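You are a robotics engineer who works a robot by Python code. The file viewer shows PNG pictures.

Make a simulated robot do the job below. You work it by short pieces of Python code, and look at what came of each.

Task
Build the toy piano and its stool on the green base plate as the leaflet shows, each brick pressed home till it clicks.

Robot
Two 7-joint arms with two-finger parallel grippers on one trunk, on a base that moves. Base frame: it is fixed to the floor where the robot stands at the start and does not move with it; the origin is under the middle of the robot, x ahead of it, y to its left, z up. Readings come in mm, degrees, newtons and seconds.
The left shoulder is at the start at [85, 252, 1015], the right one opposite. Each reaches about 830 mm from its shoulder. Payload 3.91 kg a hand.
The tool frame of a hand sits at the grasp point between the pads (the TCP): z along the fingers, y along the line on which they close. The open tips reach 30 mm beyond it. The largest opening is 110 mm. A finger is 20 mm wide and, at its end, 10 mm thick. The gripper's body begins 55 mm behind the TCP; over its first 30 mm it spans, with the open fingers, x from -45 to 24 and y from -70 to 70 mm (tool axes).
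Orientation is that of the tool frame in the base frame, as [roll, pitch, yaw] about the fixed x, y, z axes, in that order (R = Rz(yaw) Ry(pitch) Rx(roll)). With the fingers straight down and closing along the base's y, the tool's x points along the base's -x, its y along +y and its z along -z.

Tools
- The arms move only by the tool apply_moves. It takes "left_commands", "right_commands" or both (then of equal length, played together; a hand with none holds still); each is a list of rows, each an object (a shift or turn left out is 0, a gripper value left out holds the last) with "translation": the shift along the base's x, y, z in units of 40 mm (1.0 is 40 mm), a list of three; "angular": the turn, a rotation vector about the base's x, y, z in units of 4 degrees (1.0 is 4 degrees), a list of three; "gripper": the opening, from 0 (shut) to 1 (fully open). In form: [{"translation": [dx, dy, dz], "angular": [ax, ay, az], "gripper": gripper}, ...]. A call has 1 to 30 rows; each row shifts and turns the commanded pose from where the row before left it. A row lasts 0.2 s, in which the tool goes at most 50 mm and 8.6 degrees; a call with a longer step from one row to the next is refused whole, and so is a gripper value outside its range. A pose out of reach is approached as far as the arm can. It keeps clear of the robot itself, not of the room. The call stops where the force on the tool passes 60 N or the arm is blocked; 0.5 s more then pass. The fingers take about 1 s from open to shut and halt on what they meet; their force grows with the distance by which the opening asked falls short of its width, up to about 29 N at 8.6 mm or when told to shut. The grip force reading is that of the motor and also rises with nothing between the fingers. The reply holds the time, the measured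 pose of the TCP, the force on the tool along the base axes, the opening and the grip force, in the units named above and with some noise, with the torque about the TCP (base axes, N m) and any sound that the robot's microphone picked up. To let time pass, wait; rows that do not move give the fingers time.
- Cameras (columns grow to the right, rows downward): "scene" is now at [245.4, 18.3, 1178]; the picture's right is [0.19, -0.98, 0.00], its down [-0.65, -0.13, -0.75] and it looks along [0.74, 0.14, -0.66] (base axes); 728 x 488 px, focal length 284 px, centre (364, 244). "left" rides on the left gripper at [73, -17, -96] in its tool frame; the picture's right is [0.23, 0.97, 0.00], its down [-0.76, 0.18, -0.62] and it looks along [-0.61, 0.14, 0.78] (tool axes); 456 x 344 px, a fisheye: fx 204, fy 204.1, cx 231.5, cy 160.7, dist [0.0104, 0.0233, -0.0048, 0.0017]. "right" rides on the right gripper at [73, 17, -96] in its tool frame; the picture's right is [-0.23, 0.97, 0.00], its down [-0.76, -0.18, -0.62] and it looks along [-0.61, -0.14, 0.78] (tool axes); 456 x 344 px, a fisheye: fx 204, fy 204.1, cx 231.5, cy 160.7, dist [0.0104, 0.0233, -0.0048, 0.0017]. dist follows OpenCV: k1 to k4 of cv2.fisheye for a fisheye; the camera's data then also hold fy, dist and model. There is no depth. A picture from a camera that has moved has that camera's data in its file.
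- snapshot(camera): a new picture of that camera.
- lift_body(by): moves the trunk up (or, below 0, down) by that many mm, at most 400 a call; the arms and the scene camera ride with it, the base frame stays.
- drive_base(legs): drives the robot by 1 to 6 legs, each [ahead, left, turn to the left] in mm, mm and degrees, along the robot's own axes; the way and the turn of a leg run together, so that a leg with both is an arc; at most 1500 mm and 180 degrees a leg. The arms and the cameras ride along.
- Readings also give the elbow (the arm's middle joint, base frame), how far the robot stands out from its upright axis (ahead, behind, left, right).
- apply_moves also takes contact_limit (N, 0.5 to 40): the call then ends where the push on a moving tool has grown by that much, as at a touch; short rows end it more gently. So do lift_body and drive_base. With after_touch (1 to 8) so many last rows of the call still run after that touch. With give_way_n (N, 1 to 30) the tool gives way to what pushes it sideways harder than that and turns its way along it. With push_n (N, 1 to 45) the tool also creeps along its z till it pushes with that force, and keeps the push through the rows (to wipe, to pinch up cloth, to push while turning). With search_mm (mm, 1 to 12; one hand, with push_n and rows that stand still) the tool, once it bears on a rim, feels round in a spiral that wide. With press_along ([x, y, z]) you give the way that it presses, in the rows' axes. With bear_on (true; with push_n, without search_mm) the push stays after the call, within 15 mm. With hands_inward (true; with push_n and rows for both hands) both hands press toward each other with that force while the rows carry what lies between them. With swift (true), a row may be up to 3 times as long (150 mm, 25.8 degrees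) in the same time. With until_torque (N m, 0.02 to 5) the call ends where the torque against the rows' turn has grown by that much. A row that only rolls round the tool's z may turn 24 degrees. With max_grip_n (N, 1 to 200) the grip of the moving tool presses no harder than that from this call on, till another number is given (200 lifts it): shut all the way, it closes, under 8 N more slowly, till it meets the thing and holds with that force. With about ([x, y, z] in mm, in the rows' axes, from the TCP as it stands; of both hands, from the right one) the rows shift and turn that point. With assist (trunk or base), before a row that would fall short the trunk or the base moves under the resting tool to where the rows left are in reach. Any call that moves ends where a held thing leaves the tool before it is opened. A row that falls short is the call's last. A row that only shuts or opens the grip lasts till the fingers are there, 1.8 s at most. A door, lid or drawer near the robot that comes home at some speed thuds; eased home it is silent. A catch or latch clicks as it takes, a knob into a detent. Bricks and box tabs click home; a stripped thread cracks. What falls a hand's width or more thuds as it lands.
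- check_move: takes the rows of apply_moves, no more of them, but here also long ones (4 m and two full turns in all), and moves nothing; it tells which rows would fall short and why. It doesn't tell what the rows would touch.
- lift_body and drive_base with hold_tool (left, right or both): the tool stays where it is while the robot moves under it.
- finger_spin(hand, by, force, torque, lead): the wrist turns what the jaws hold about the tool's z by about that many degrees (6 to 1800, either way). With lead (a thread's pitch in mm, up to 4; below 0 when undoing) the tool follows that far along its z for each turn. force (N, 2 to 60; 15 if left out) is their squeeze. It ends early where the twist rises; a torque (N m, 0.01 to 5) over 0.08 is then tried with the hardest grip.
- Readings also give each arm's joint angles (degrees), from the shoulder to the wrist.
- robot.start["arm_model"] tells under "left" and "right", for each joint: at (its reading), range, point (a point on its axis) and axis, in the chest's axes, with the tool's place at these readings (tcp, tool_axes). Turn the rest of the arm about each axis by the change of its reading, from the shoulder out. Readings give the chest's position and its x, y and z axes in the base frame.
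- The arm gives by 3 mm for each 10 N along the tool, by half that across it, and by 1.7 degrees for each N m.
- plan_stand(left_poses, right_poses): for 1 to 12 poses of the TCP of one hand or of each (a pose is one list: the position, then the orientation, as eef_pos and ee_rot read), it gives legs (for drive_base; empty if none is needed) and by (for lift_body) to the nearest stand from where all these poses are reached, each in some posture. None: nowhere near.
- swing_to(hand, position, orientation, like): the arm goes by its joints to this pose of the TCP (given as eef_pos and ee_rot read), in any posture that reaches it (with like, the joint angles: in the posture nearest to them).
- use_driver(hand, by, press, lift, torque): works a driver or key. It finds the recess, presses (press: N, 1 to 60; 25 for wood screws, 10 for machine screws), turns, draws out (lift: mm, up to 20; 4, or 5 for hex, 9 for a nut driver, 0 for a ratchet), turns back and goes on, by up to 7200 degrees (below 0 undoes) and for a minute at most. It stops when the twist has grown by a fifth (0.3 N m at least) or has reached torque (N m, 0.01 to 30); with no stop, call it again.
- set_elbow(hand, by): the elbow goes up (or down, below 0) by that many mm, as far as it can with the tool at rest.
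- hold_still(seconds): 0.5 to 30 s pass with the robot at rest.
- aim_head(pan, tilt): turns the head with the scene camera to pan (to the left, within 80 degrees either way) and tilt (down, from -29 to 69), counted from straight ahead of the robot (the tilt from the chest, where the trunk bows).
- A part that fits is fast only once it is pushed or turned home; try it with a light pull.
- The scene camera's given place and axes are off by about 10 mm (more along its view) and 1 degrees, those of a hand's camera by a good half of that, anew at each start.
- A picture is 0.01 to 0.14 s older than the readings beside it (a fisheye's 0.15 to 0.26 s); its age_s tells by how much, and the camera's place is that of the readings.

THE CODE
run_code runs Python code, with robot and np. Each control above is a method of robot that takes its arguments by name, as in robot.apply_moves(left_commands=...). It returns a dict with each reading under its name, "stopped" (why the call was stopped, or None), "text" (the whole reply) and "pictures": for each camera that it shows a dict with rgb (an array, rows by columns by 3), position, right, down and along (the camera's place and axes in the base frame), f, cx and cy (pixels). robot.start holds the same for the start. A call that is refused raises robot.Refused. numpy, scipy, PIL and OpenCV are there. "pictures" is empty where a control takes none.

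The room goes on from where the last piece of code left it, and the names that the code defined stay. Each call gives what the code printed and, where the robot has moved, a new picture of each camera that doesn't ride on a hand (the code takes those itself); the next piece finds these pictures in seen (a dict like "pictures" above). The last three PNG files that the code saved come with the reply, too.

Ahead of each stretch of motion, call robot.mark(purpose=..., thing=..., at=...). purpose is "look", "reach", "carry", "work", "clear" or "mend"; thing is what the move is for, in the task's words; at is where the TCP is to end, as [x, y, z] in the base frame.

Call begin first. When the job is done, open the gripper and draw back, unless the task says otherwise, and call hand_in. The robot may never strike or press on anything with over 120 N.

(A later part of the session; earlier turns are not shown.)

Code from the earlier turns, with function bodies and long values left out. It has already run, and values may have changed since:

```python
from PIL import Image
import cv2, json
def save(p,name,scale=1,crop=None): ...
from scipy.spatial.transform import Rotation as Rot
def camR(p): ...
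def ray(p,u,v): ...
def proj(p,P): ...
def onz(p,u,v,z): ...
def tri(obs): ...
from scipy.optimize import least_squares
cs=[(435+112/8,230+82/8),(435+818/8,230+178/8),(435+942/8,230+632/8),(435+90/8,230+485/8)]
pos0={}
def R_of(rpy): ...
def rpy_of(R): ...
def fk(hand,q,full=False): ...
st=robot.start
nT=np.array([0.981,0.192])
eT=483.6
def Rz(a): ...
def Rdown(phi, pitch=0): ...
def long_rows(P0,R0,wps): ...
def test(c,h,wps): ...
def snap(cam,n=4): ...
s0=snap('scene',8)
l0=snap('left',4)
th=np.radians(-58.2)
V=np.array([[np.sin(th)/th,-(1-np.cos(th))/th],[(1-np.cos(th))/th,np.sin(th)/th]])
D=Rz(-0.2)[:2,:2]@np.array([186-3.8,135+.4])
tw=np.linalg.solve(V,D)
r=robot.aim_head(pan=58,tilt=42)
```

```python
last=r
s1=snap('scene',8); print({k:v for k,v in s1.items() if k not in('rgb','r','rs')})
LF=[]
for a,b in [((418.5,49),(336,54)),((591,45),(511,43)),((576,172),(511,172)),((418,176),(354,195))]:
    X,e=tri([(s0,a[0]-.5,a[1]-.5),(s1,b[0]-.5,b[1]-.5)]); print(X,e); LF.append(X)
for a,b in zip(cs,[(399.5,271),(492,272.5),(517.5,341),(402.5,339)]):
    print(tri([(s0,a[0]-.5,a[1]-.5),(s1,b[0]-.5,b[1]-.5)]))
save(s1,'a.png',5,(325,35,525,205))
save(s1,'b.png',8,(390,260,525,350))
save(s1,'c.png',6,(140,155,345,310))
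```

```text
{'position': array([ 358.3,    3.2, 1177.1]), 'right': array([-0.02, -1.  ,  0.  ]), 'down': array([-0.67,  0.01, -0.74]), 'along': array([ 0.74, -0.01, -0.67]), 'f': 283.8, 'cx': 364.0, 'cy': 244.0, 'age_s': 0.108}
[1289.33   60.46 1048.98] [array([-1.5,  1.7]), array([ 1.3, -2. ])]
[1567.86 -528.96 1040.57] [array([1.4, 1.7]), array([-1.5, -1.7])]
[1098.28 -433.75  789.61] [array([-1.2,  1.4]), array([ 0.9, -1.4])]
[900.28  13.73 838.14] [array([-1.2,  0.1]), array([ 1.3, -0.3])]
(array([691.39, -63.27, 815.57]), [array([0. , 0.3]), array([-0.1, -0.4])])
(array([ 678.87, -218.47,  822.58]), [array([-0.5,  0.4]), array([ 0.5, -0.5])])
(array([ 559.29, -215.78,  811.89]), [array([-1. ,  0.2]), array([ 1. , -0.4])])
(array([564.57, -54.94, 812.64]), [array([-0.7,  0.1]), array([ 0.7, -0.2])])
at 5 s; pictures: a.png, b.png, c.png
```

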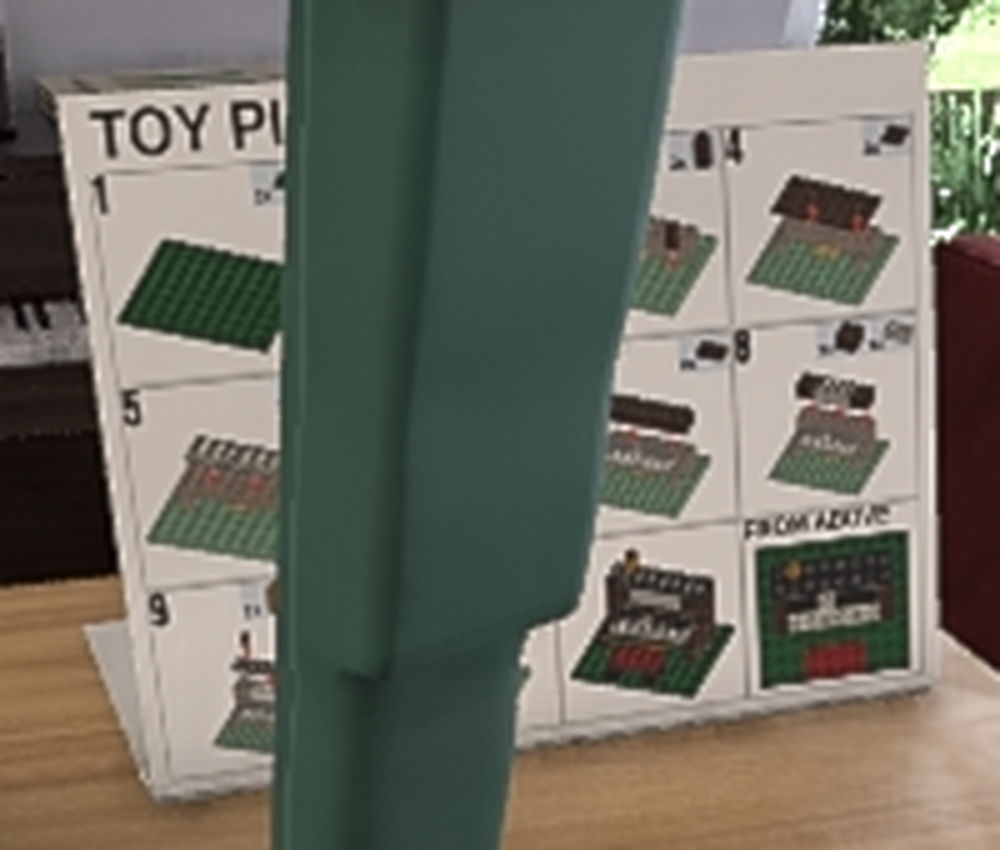

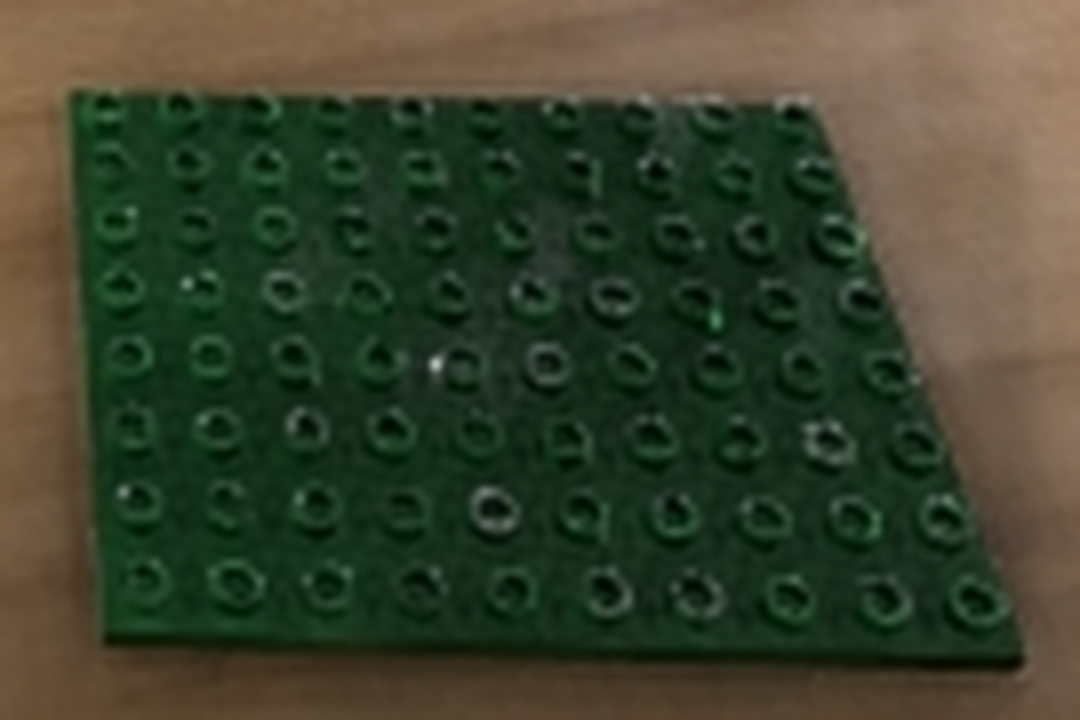

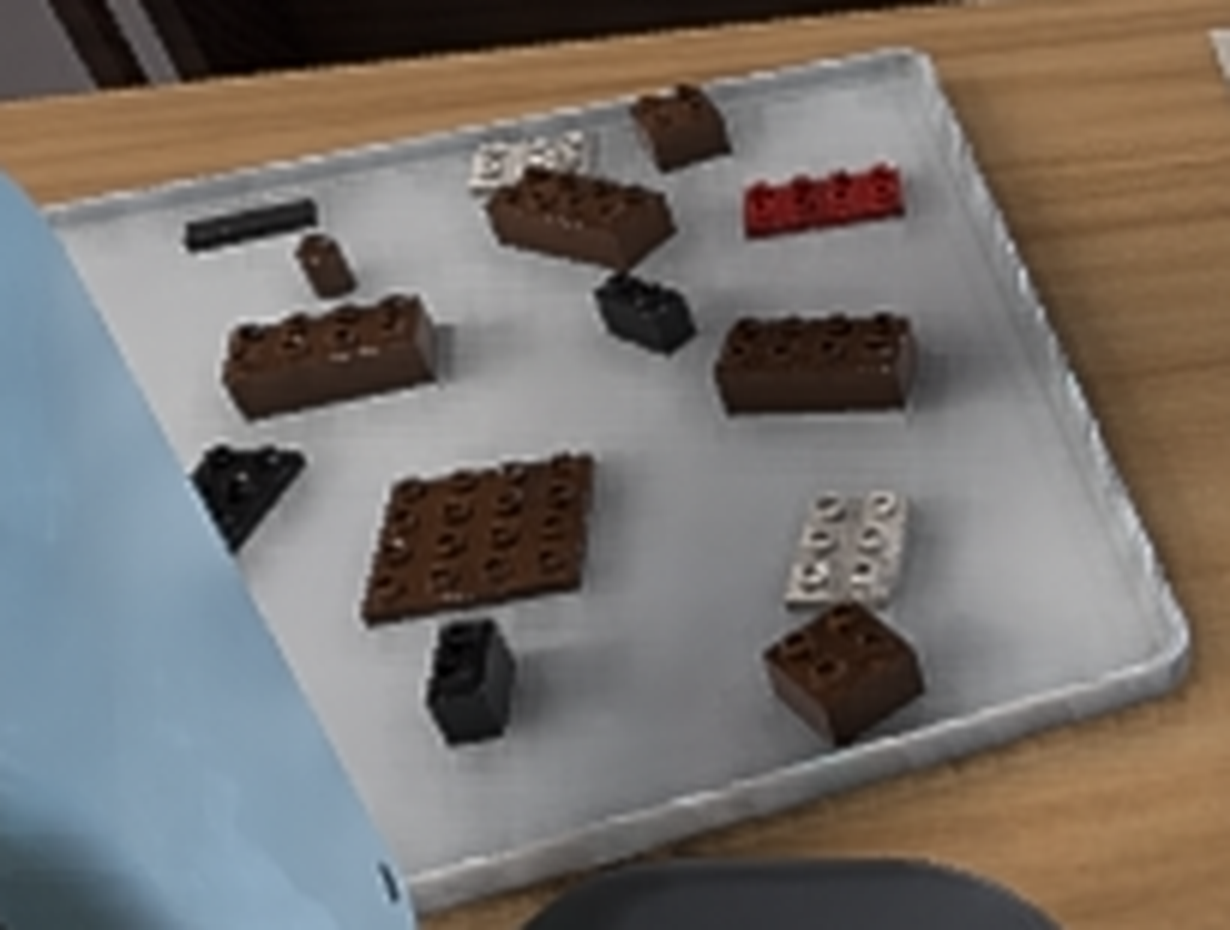

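```python
from scipy.spatial.transform import Slerp
class S: pass
S.P=np.array(last['left_eef_pos'],float); S.R=R_of(last['left_ee_rot']); S.g=1.0; S.last=last
def make_rows(wps,grip=None,blend=40,vmax=46,wmax=8.0,ease=True,gfrom=0.0,P0=None,R0=None):
    Ps=[S.P if P0 is None else P0]+[np.array(w[0],float) for w in wps]; Rs=[S.R if R0 is None else R0]
    for w in wps: Rs.append(Rs[-1] if w[1] is None else w[1])
    n=len(Ps)-1; sl=Slerp(np.arange(n+1),Rot.from_matrix(np.array(Rs)))
    Ps=np.array(Ps); L=np.linalg.norm(np.diff(Ps,axis=0),axis=1)
    u=np.linspace(0,n,400*n+1); pos=np.stack([np.interp(u,np.arange(n+1),Ps[:,k]) for k in range(3)],1)
    for i in range(1,n):
        b=blend[i-1] if isinstance(blend,(list,tuple)) else blend
        if b<=0 or L[i-1]<1e-6 or L[i]<1e-6: continue
        a=min(b/L[i-1],.5); c=min(b/L[i],.5); m=(u>i-a)&(u<i+c)
        t=np.where(u[m]<i,.5*(u[m]-(i-a))/a,.5+.5*(u[m]-i)/c)[:,None]
        A=Ps[i]+(Ps[i-1]-Ps[i])*a; Cc=Ps[i]+(Ps[i+1]-Ps[i])*c
        pos[m]=(1-t)**2*A+2*t*(1-t)*Ps[i]+t**2*Cc
    rr=sl(u); dang=np.degrees((rr[1:]*rr[:-1].inv()).magnitude())
    s=np.r_[0,np.cumsum(np.maximum(np.linalg.norm(np.diff(pos,axis=0),axis=1)/vmax,dang/wmax)+1e-9)]
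    tot=s[-1]
    N=max(1,int(np.ceil(tot)))
    while True:
        w=np.ones(N)
        if ease and N>=2:
            w=np.minimum(w,np.minimum((np.arange(N)+1)/2.2,(N-np.arange(N))/2.6))
        if tot/w.sum()*w.max()<=1.0: break
        N+=1
    ss=np.cumsum(w)/w.sum()*tot; uu=np.clip(np.interp(ss,s,u),0,n)
    PP=np.stack([np.interp(uu,u,pos[:,k]) for k in range(3)],1); RR=sl(uu).as_matrix()
    rows=[]; p0=Ps[0]; r0=Rs[0]
    for k in range(N):
        row=dict(translation=[float(x) for x in (PP[k]-p0)/40],angular=[float(x) for x in Rot.from_matrix(RR[k]@r0.T).as_rotvec(degrees=True)/4])
        if grip is not None and (k+1)/N>=gfrom: row['gripper']=float(grip)
        rows.append(row); p0=PP[k]; r0=RR[k]
    return rows,Ps[-1],Rs[-1]
def meas(r=None):
    r=r or S.last; return np.array(r['left_eef_pos'],float),R_of(r['left_ee_rot'])
def brief(r):
    P,R=meas(r)
    print('t',r['t'],'pos',P,'err',P-S.P,'roterr',Rot.from_matrix(R@S.R.T).as_rotvec(degrees=True),'F',r['left_force'],'M',r['left_moment'],'open',r['left_opening'],r['left_grasp_force'],'stopped',r['stopped'])
    print('   q',r['left_joint angles'],'elbow',r['left_elbow'])
    ex=[l for l in r['text'].split('\n') if not l.startswith(('t:','left_','right_','trunk','robot x','stands','chest','head'))]
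    if ex: print('   >>',ex)
def go(wps,grip=None,check=True,dry=False,kw={},**k):
    rows,P,R=make_rows(wps,grip,**k)
    if check:
        if len(rows)<=30: ch=rows
        else: ch=make_rows(wps,None,**{**k,'vmax':46*len(rows)/26,'wmax':8*len(rows)/26})[0]
        t=robot.check_move(left_commands=ch)['text']
        if dry: print(len(rows),t); return
        if 'every row is in reach' not in t: print('NOT MOVED',t); raise RuntimeError('reach')
    for i in range(0,len(rows),30):
        r=robot.apply_moves(left_commands=rows[i:i+30],**kw); S.last=r
        if r['stopped']: break
    if r['stopped']: S.P,S.R=meas(r)
    else: S.P,S.R=P,R
    if grip is not None: S.g=grip
    brief(r); return r
def lsnap(n=4):
    p=snap('left',n); p['P'],p['R']=meas(); p['open']=S.last['left_opening']; return p
def cam_pose(Ccam,phi,pitch):
    R=Rdown(phi,pitch); return np.array(Ccam,float)-R@np.array([73,-17,-96.]),R
P,R=cam_pose([865,-130,1020],2,52); print(P)
robot.mark(purpose='look',thing='the leaflet',at=list(P))
r=go([(P,R)])
print(r['pictures'].keys())
v1=lsnap(6); save(v1,'a.png',3)
```

```text
[ 984.93 -108.8  1018.42]
t 7.9 pos [ 985.  -110.2 1017.8] err [ 0.07 -1.4  -0.62] roterr [ 0.24  0.11 -0.19] F [-0.4, -0.1, -0.2] M [0.0, 0.0, 0.0] open 110.0 0.0 stopped None
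   q [-0.9, 135.2, 23.7, 85.8, -106.5, 68.9, -87.0] elbow [725.9, 166.5, 1195.7]
   >> ["left joints allow a turn about the tool's z of: [80.0, -270.0]"]
dict_keys([])
at 8 s; pictures: scene, a.png
```

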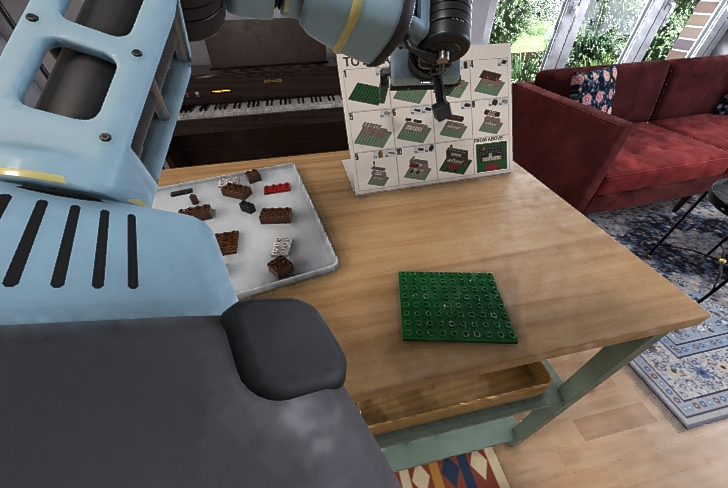

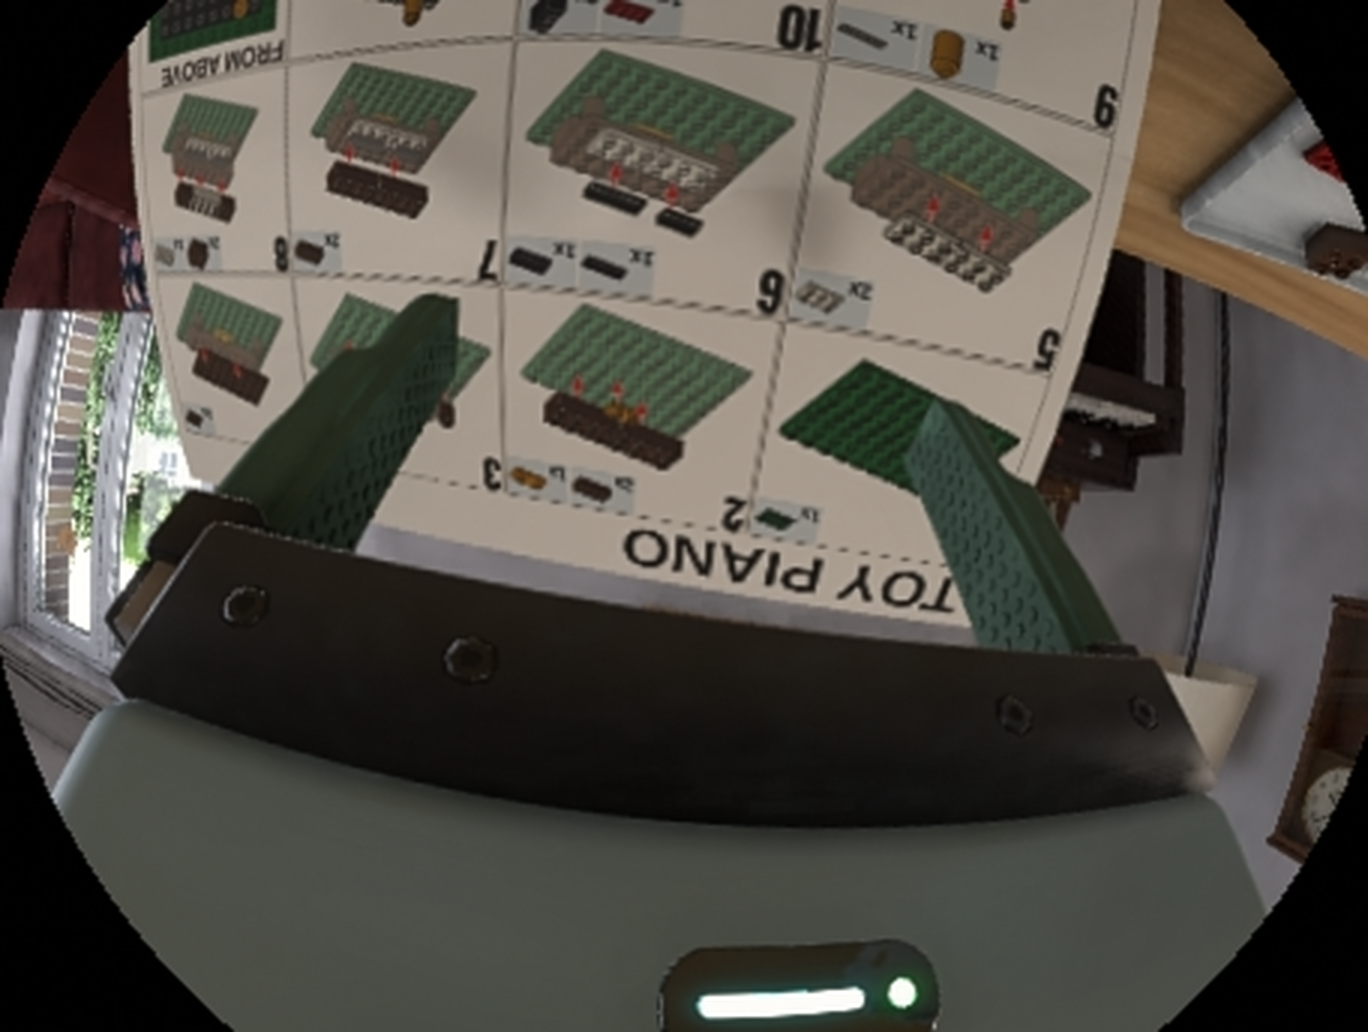

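```python
s2=snap('scene',8)
save(s2,'b.png',6,(330,35,520,200))
def rect(p,O,U,Vv,w,h,res):
    uu,vv=np.meshgrid(np.arange(0,w,res),np.arange(0,h,res))
    P=O+uu[...,None]*U+vv[...,None]*Vv
    px=proj(p,P).astype(np.float32)
    return cv2.remap(p['rgb'],px[...,0],px[...,1],cv2.INTER_LANCZOS4)
# grid crossings (col,row) in v1 (3x pixels)
G={(1,1):(785,322),(2,1):(502,290),(3,1):(294,272),(0,1):(1050,372),(1,2):(827,60),(2,2):(518,42),(3,2):(287,66),(0,2):(1113,130),(4,2):(142,97),(4,1):(158,270),(1,0):(750,530),(2,0):(505,488)}
G2={(0,3):(325+168/5,35+780/5),(4,3):(325+917/5,35+672/5),(4,0):(325+912/5,35+112/5),(0,0):(325+88/5,35+173/5),(3,1):(325+733/5,35+327/5),(3,2):(325+742/5,35+520/5),(0,1):(325+118/5,35+390/5),(0,2):(325+144/5,35+592/5)}
def LFm(x):
    R=Rz(x[3])@Rot.from_euler('y',x[4],degrees=True).as_matrix(); return x[:3],R@np.array([0,-1,0.]),R@np.array([0,0,-1.])
def res(x):
    O,U,Vv=LFm(x); e=[]
    for (c,r_),(u,v) in G.items(): e+=list(proj(v1,O+U*c*x[5]+Vv*r_*x[6])-[u/3-.5,v/3-.5])
    for (c,r_),(u,v) in G2.items(): e+=list(proj(s1,O+U*c*x[5]+Vv*r_*x[6])-[u-.5,v-.5])
    return np.array(e)
o=least_squares(res,[1080,30,1040,14,30,103,88]); print(o.x,np.abs(o.fun).max()); xl=o.x
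O,U,Vv=LFm(xl)
im=rect(v1,O-5*U-5*Vv,U,Vv,4*xl[5]+10,2.3*xl[6],0.25); save(im,'a.png')
```

```text
[1084.97   36.84 1036.64   13.9    30.13  104.69   90.05] 6.803332477762417
at 8 s; pictures: b.png, a.png
```

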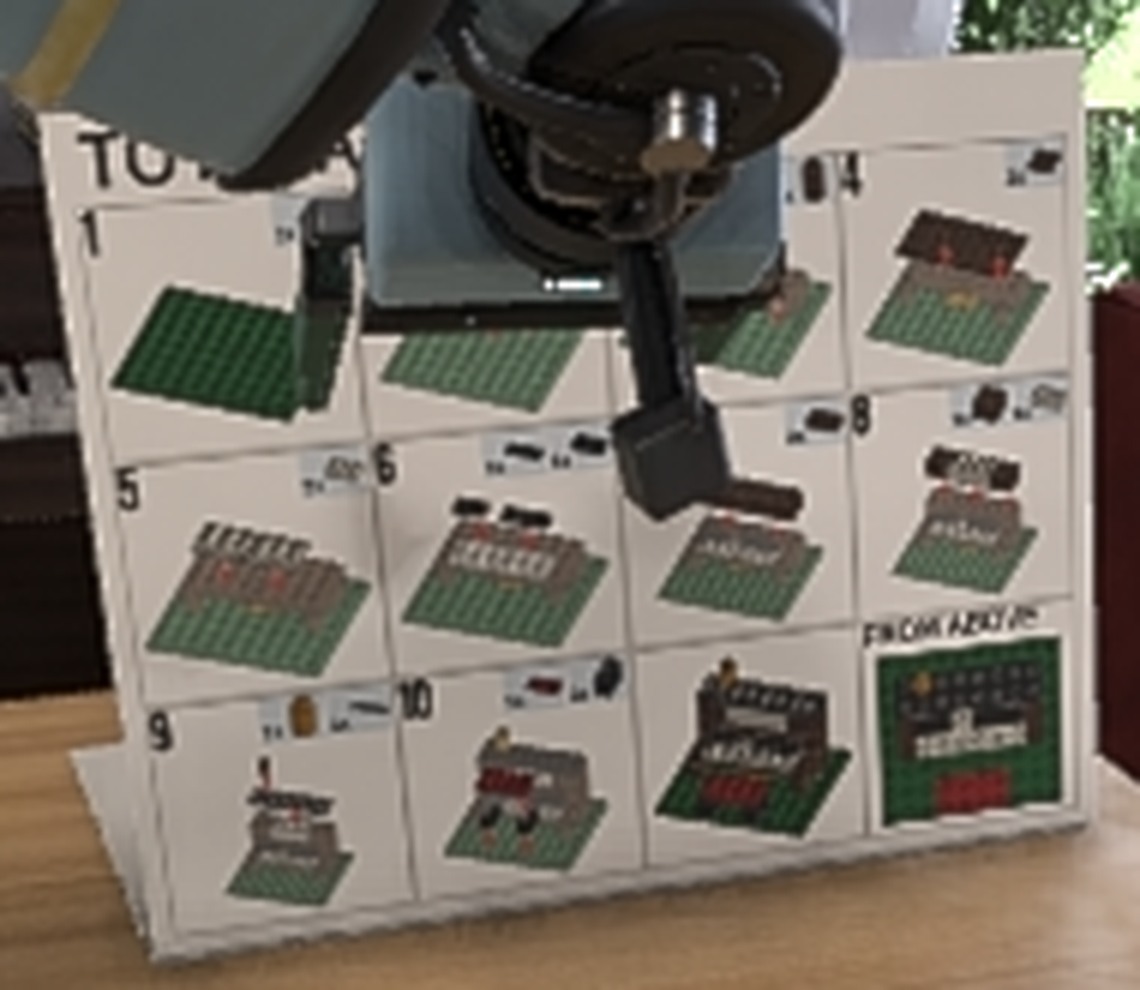

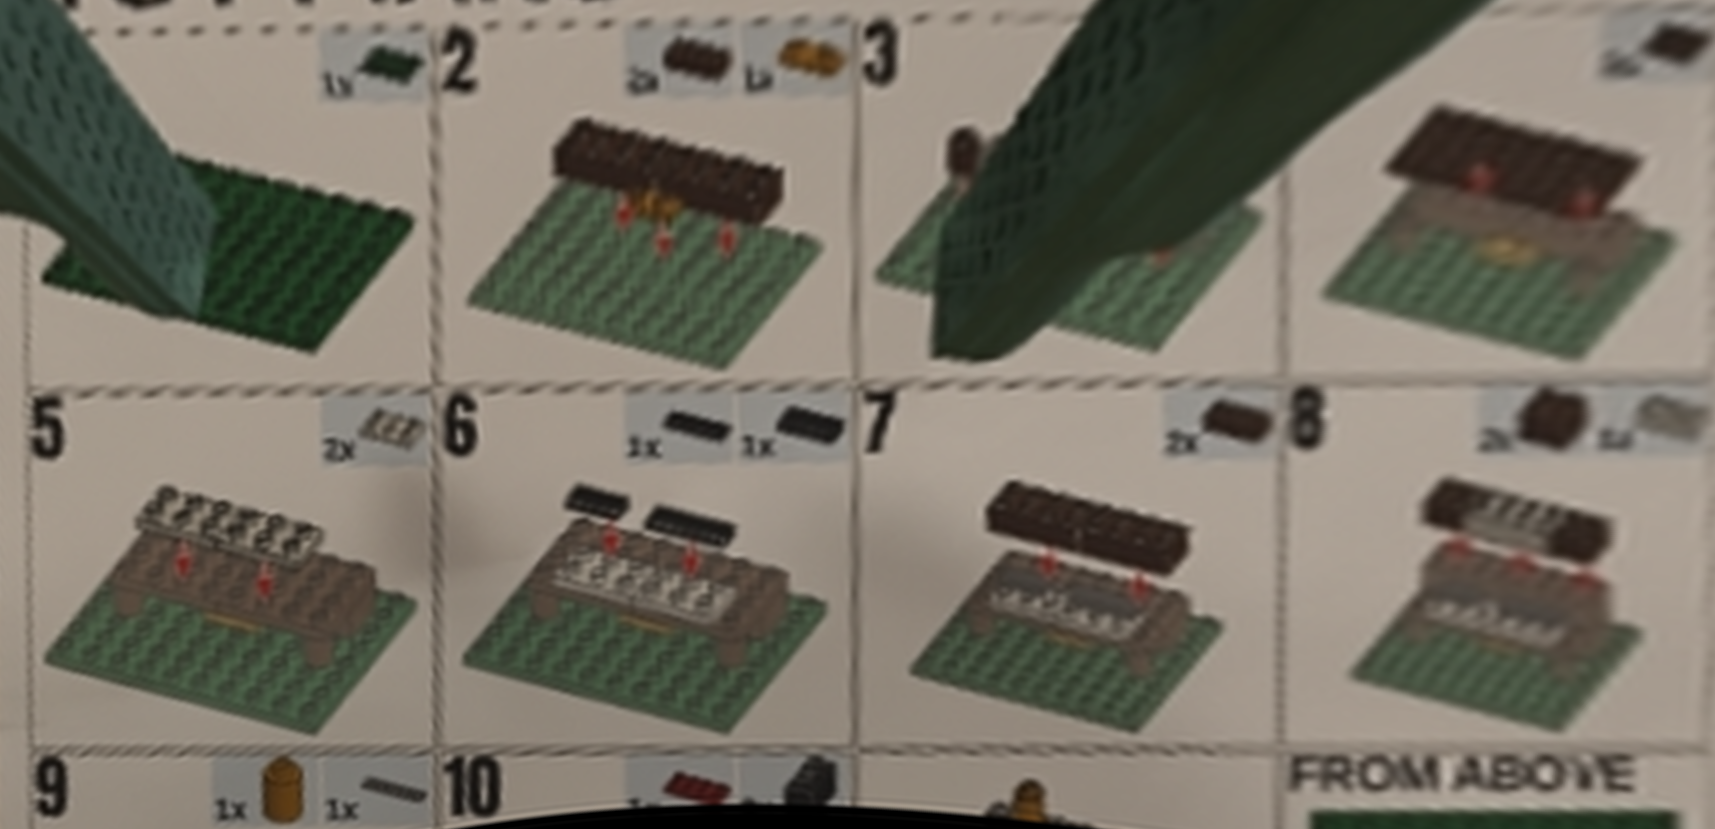

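```python
nL=np.cross(U,Vv); nL*=np.sign(nL[2]); print(nL)
def clear(P,R):
    pts=[P+R@np.array([x,y,30.]) for x in(-10,10) for y in(-66,66)]+[P+R@np.array([x,y,-55.]) for x in(-45,24) for y in(-70,70)]
    return min(nL@(p-O) for p in pts),min(p[2] for p in pts)
for cam,phi,pit in [([880,-245,950],-5,42),([885,-250,960],-5,38),([890,-255,965],-4,35),([895,-260,970],0,33)]:
    P,R=cam_pose(cam,phi,pit)
    q=dict(v1); q['position']=np.array(cam,float); Rc=R@v1['R'].T@camR(v1); q['right'],q['down'],q['along']=Rc.T
    print(cam,P,clear(P,R),[proj(q,O+U*c*xl[5]+Vv*r_*xl[6]).round().tolist() for c,r_ in[(0.2,2.9),(1,3),(2,3),(3,3),(4,3),(4,2),(2.5,.5),(3.5,.5)]])
    go([(P,R)],dry=True)
```

```text
[-0.84 -0.21  0.5 ]
[880, -245, 950] [ 999.52 -238.39  927.5 ] (np.float64(25.316421284635062), np.float64(898.5189801904564)) [[461.0, 80.0], [402.0, 50.0], [297.0, 29.0], [186.0, 29.0], [108.0, 42.0], [108.0, 115.0], [227.0, 235.0], [152.0, 218.0]]
5 every row is in reach
[885, -250, 960] [1002.67 -243.23  929.29] (np.float64(24.57742666051664), np.float64(899.4973179910695)) [[457.0, 79.0], [400.0, 52.0], [299.0, 33.0], [190.0, 33.0], [111.0, 47.0], [110.0, 120.0], [231.0, 243.0], [153.0, 226.0]]
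6 every row is in reach
[890, -255, 965] [1005.77 -246.05  928.23] (np.float64(22.94981811875112), np.float64(897.922157909703)) [[453.0, 82.0], [398.0, 56.0], [300.0, 38.0], [191.0, 37.0], [111.0, 50.0], [108.0, 124.0], [232.0, 250.0], [150.0, 233.0]]
6 left hand would fall short: row 6 (row 6: joint 2 at its end (1 is at the shoulder); short by 5.0 mm and 0.0 degrees; another posture of the arm reaches the last pose; with assist the robot looks for a place from which the rows are in reach)
[895, -260, 970] [1008.51 -243.    929.25] (np.float64(24.06070528708956), np.float64(898.6397676448232)) [[441.0, 87.0], [389.0, 61.0], [295.0, 40.0], [187.0, 35.0], [104.0, 45.0], [97.0, 120.0], [222.0, 252.0], [138.0, 235.0]]
6 left hand would fall short: row 6 (row 6: joint 2 at its end (1 is at the shoulder); short by 13.0 mm and 1.0 degrees; another posture of the arm reaches the last pose; with assist the robot looks for a place from which the rows are in reach)
at 8 s; pictures: scene
```

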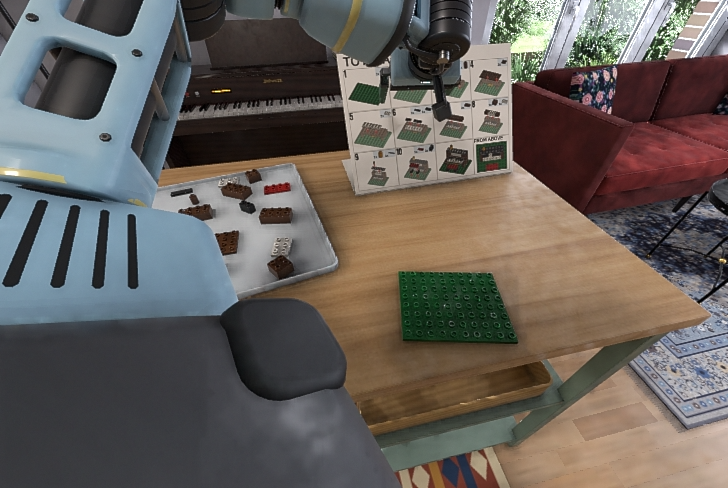

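```python
P,R=cam_pose([868,-238,948],-5,43); print(P,clear(P,R))
robot.mark(purpose='look',thing='the leaflet',at=list(P))
r=go([(P,R)])
v2=lsnap(8); save(v2,'a.png',3)
im=rect(v2,O-5*U-5*Vv,U,Vv,4*xl[5]+15,3*xl[6]+15,0.25); save(im,'b.png')
```

```text
[ 987.89 -231.42  927.58] (np.float64(33.688645426476434), np.float64(898.8153302799219))
t 9.5 pos [ 987.1 -232.5  928.2] err [-0.79 -1.08  0.62] roterr [-0.07  0.01 -0.37] F [0.7, -0.3, -0.7] M [-0.02, -0.01, 0.01] open 110.0 0.1 stopped None
   q [-30.6, 143.5, 47.9, 59.2, -102.4, 65.4, -99.8] elbow [735.7, 58.6, 1112.0]
   >> ["left joints allow a turn about the tool's z of: [70.0, -280.0]"]
at 9 s; pictures: scene, a.png, b.png
```

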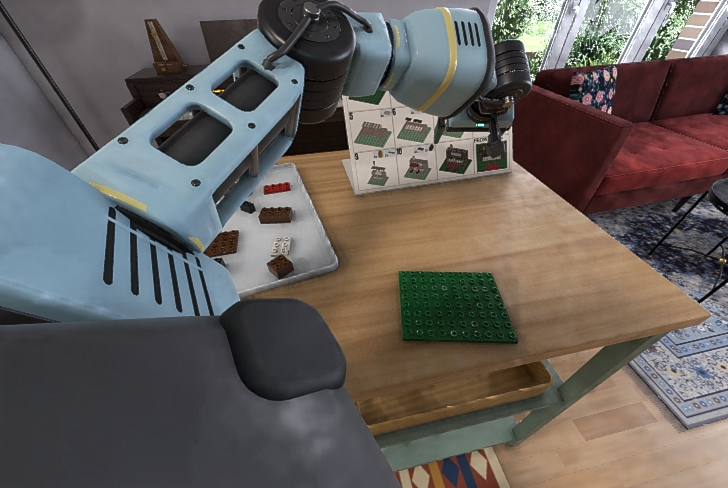

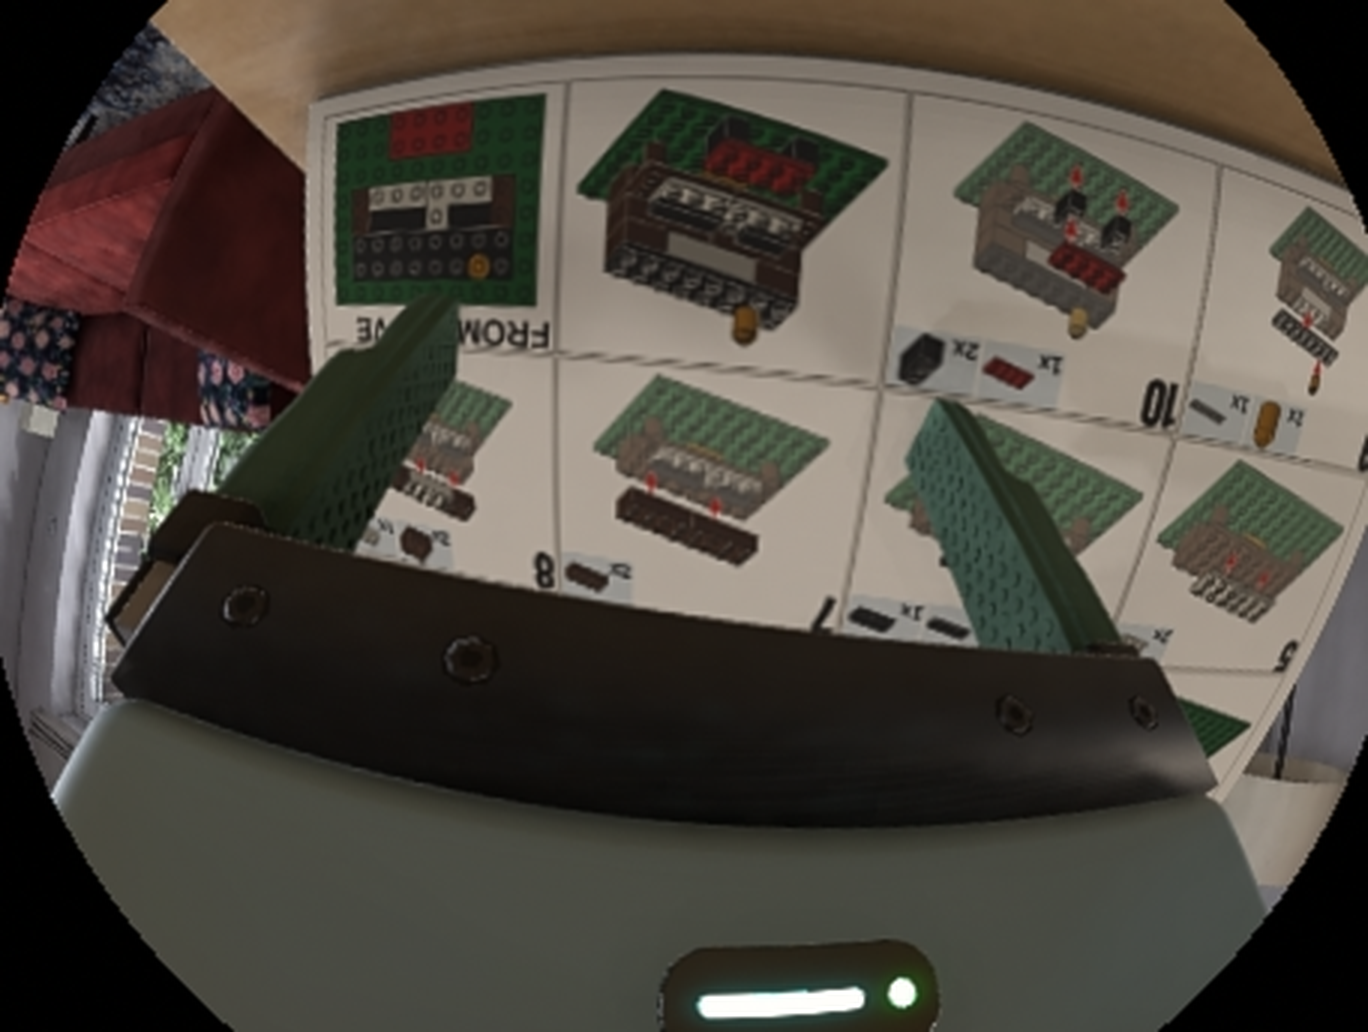

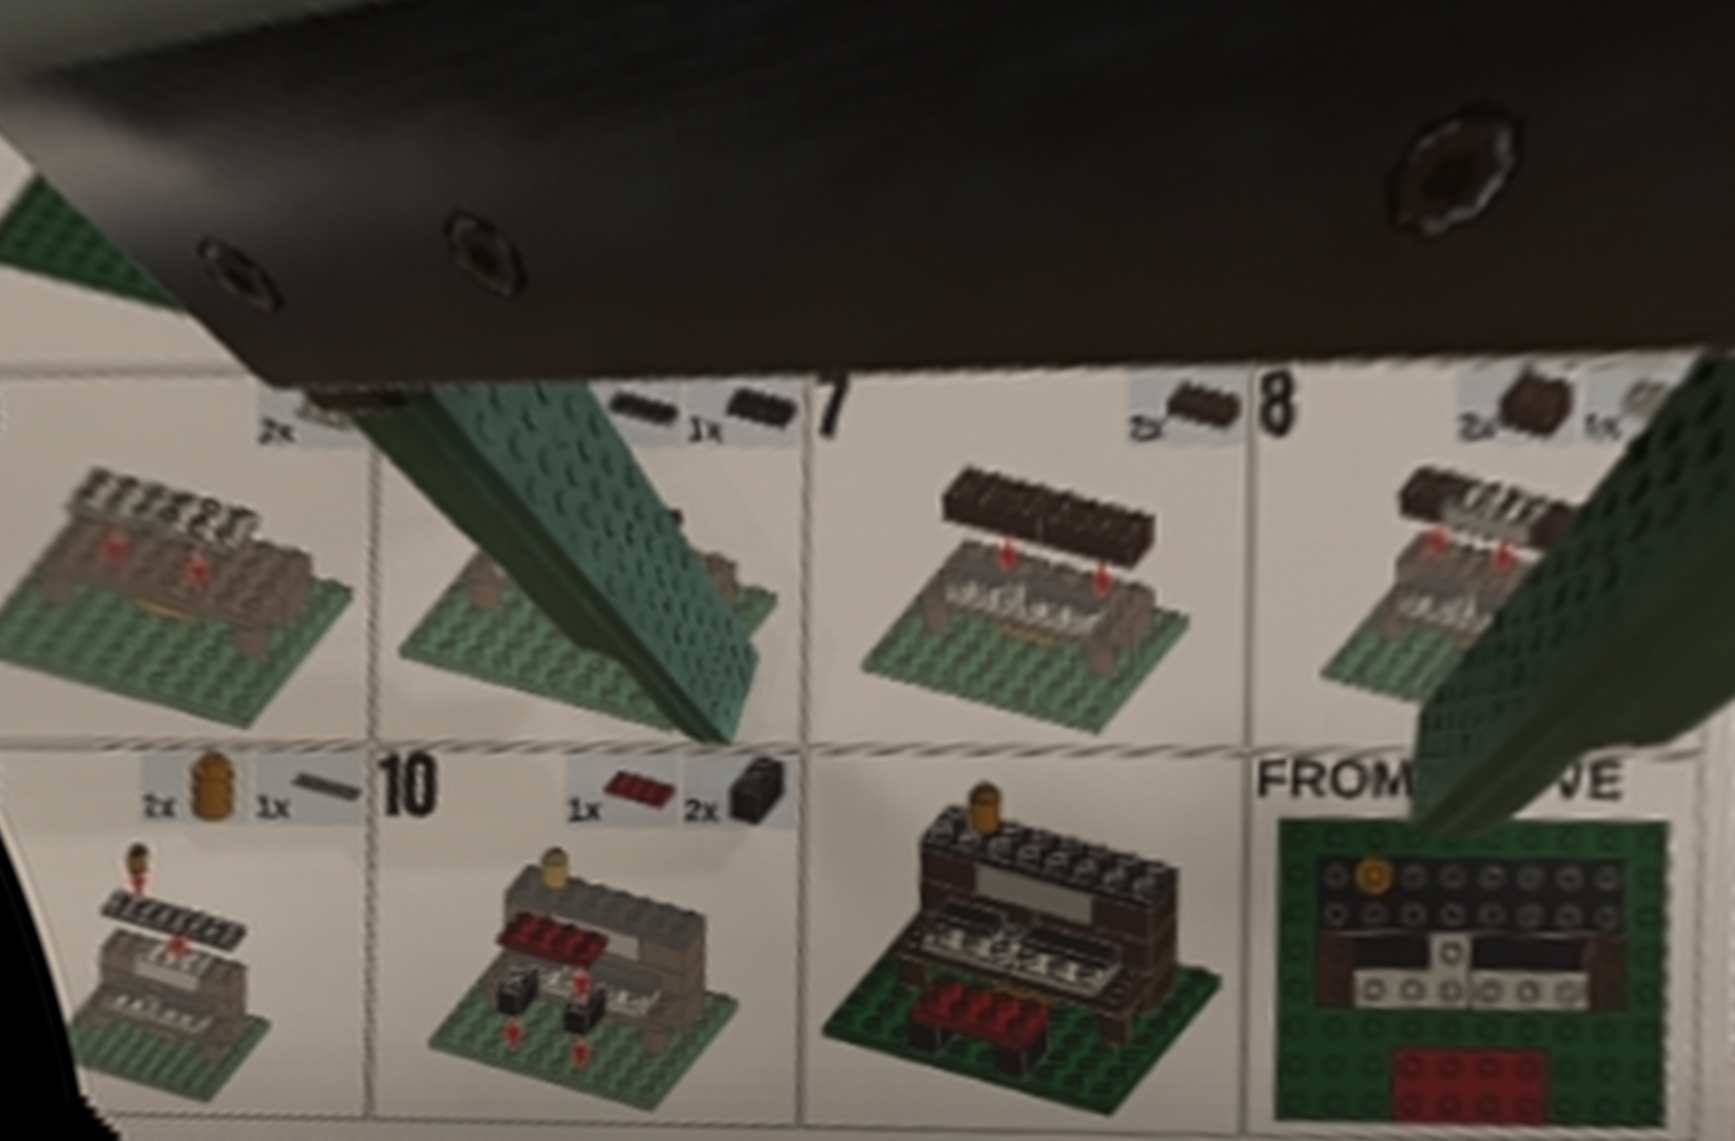

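```python
from PIL import ImageDraw
imA=rect(v1,O-5*U-5*Vv,U,Vv,4*xl[5]+10,2.3*xl[6],0.25); imB=rect(v2,O-5*U-5*Vv,U,Vv,4*xl[5]+15,3*xl[6]+15,0.25)
def ov(im,L,F,Rr,boxes,crop):
    L,F,Rr=map(lambda a:np.array(a,float),(L,F,Rr)); a=(F-L)/10; b=(Rr-F)/8; s=np.hypot(a[0],b[0]); se=-b[1]/a[0]; up=np.array([0,-s*np.sqrt(1-se**2)/16])
    I=Image.fromarray(im).crop(crop); I=I.resize((I.width*2,I.height*2),Image.LANCZOS); I=I.point(lambda v:min(255,int(v*1.35))); d=ImageDraw.Draw(I)
    for c0,c1,r0,r1,z in boxes:
        pts=[tuple((L+a*c+b*(8-r_)+up*z-crop[:2])*2) for c,r_ in[(c0,r0),(c1,r0),(c1,r1),(c0,r1),(c0,r0)]]; d.line(pts,fill=(0,255,255))
    return I
ims=[ov(imA,(1322,294),(1583,358),(1677,235),[(4,6,3,4,6.4),(1,2,4,5,0),(8,9,4,5,0),(1,9,1,3,19.2)],(1290,60,1700,380)),
ov(imA,(463,660),(728,730),(828,601),[(4,6,3,4,0),(1,2,4,5,0),(8,9,4,5,0),(1,9,1,5,25.6),(2,8,3,5,32)],(440,430,850,750)),
ov(imB,(823,1030),(1110,1110),(1222,975),[(3,4,6,8,0),(6,7,6,8,0),(3,7,6,8,25.6),(8,9,4,5,0),(1,9,1,3,70.4),(2,4,3,4,38.4),(5,8,3,4,38.4),(3,7,3,3,44.8)],(815,790,1225,1120))]
t=Image.fromarray(imB).crop((1260,800,1680,1130)); ims.append(t.resize((840,660),Image.LANCZOS).point(lambda v:min(255,int(v*1.6))))
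W=Image.new('RGB',(1660,1310))
for i,I in enumerate(ims): W.paste(I,((i%2)*820,(i//2)*645))
W.save('a.png')
for p in (v1,v2): print(p['R'].T@(p['position']-p['P']),p['R'].T@camR(p))
```

```text
[ 73.47 -16.5  -95.11] [[ 0.23 -0.76 -0.61]
 [ 0.97  0.18  0.14]
 [ 0.   -0.63  0.78]]
[ 73.96 -17.02 -94.92] [[ 0.23 -0.76 -0.61]
 [ 0.97  0.18  0.15]
 [-0.   -0.63  0.78]]
at 9 s; pictures: a.png
```

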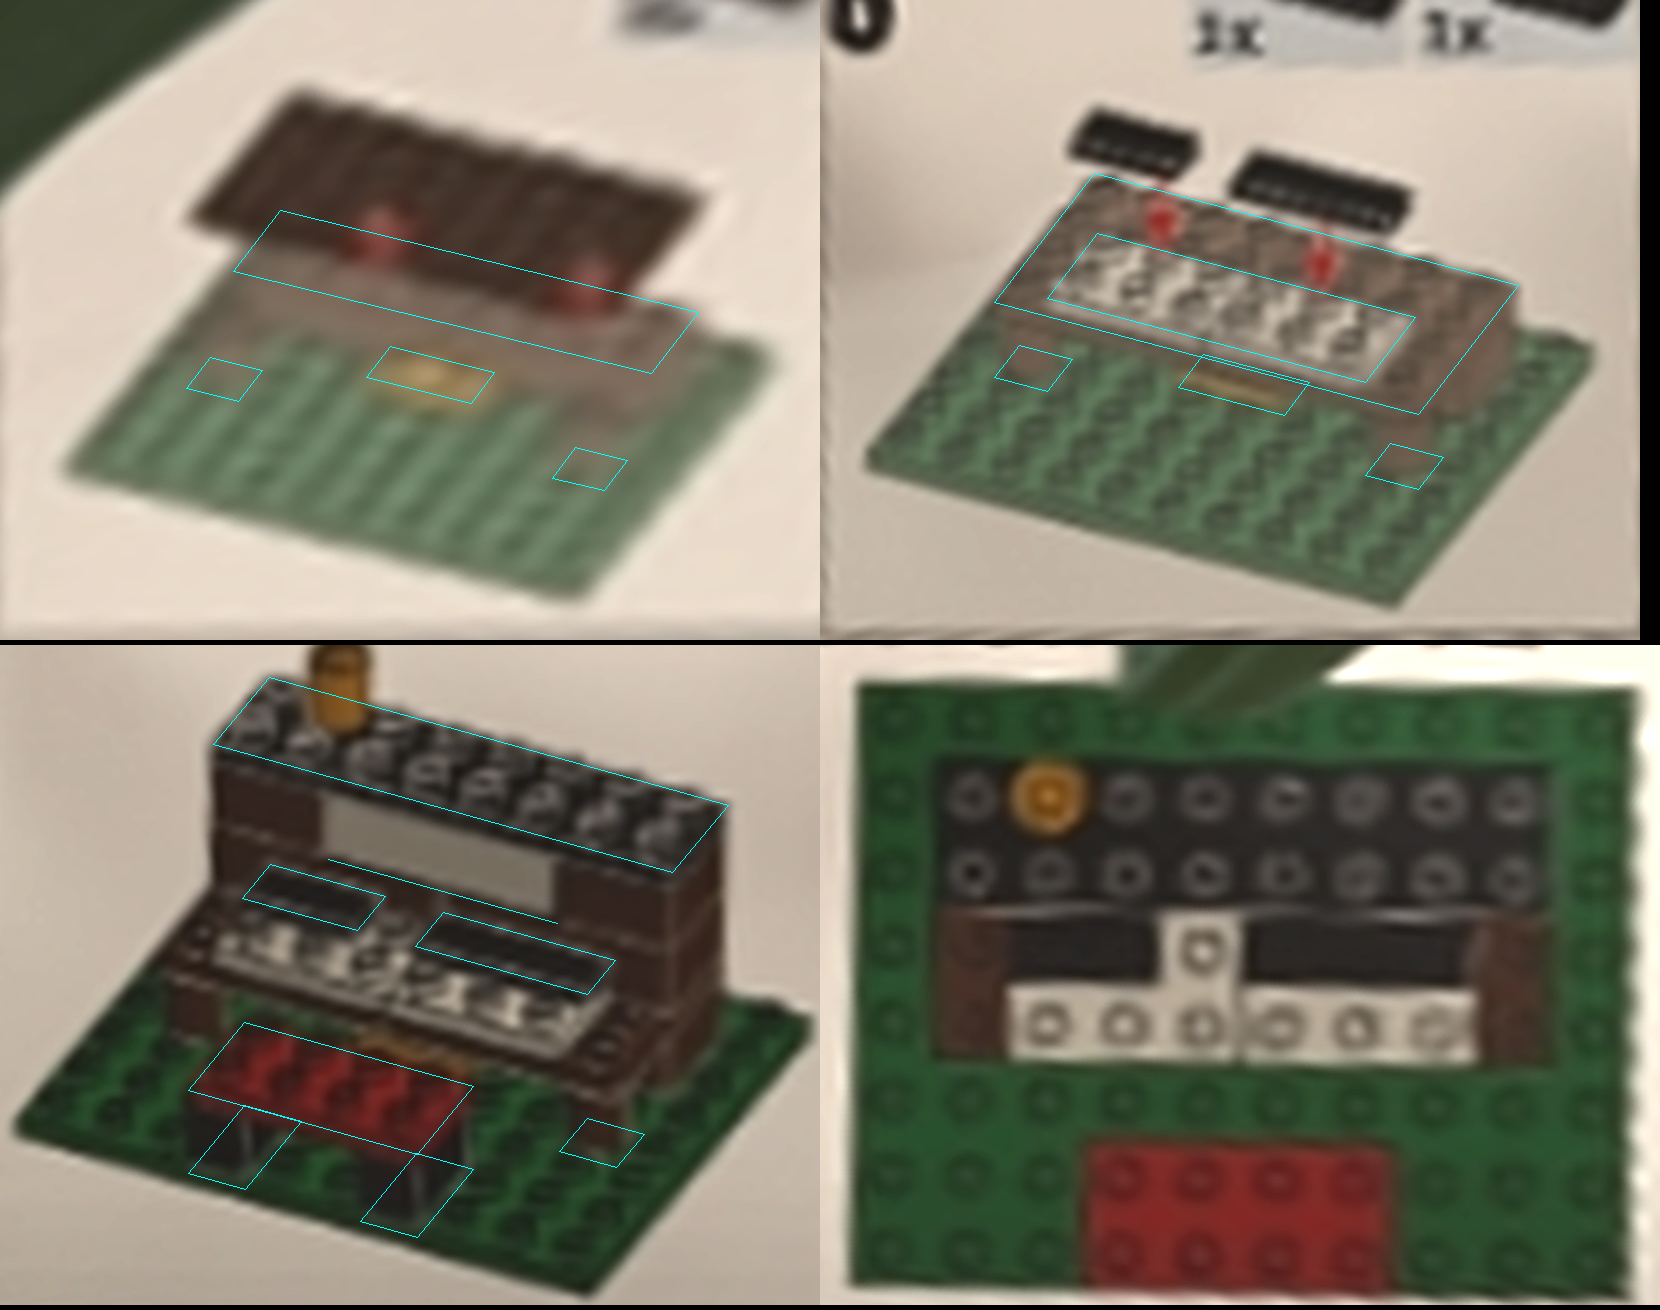

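```python
views=[]
tgt=np.array([850,181,915.])
robot.mark(purpose='reach',thing='first brown 2x4 brick (step 2)',at=[850,181,850])
r=go([([870,-90,950],Rdown(25,20)),(tgt,Rdown(90))],grip=0.6,blend=120)
v3=lsnap(6); save(v3,'a.png',3)
```

```text
t 13.2 pos [849.7 181.7 915.5] err [-0.3  0.7  0.5] roterr [-0.1 -0.1 -0.4] F [-1.0, -0.1, 0.1] M [0.02, -0.02, -0.01] open 65.6 0.1 stopped None
   q [-24.6, 72.3, 84.4, 110.5, -90.4, 115.1, -28.3] elbow [691.5, 412.4, 974.2]
   >> ["left joints allow a turn about the tool's z of: [140.0, -200.0]"]
at 13 s; pictures: scene, a.png
```

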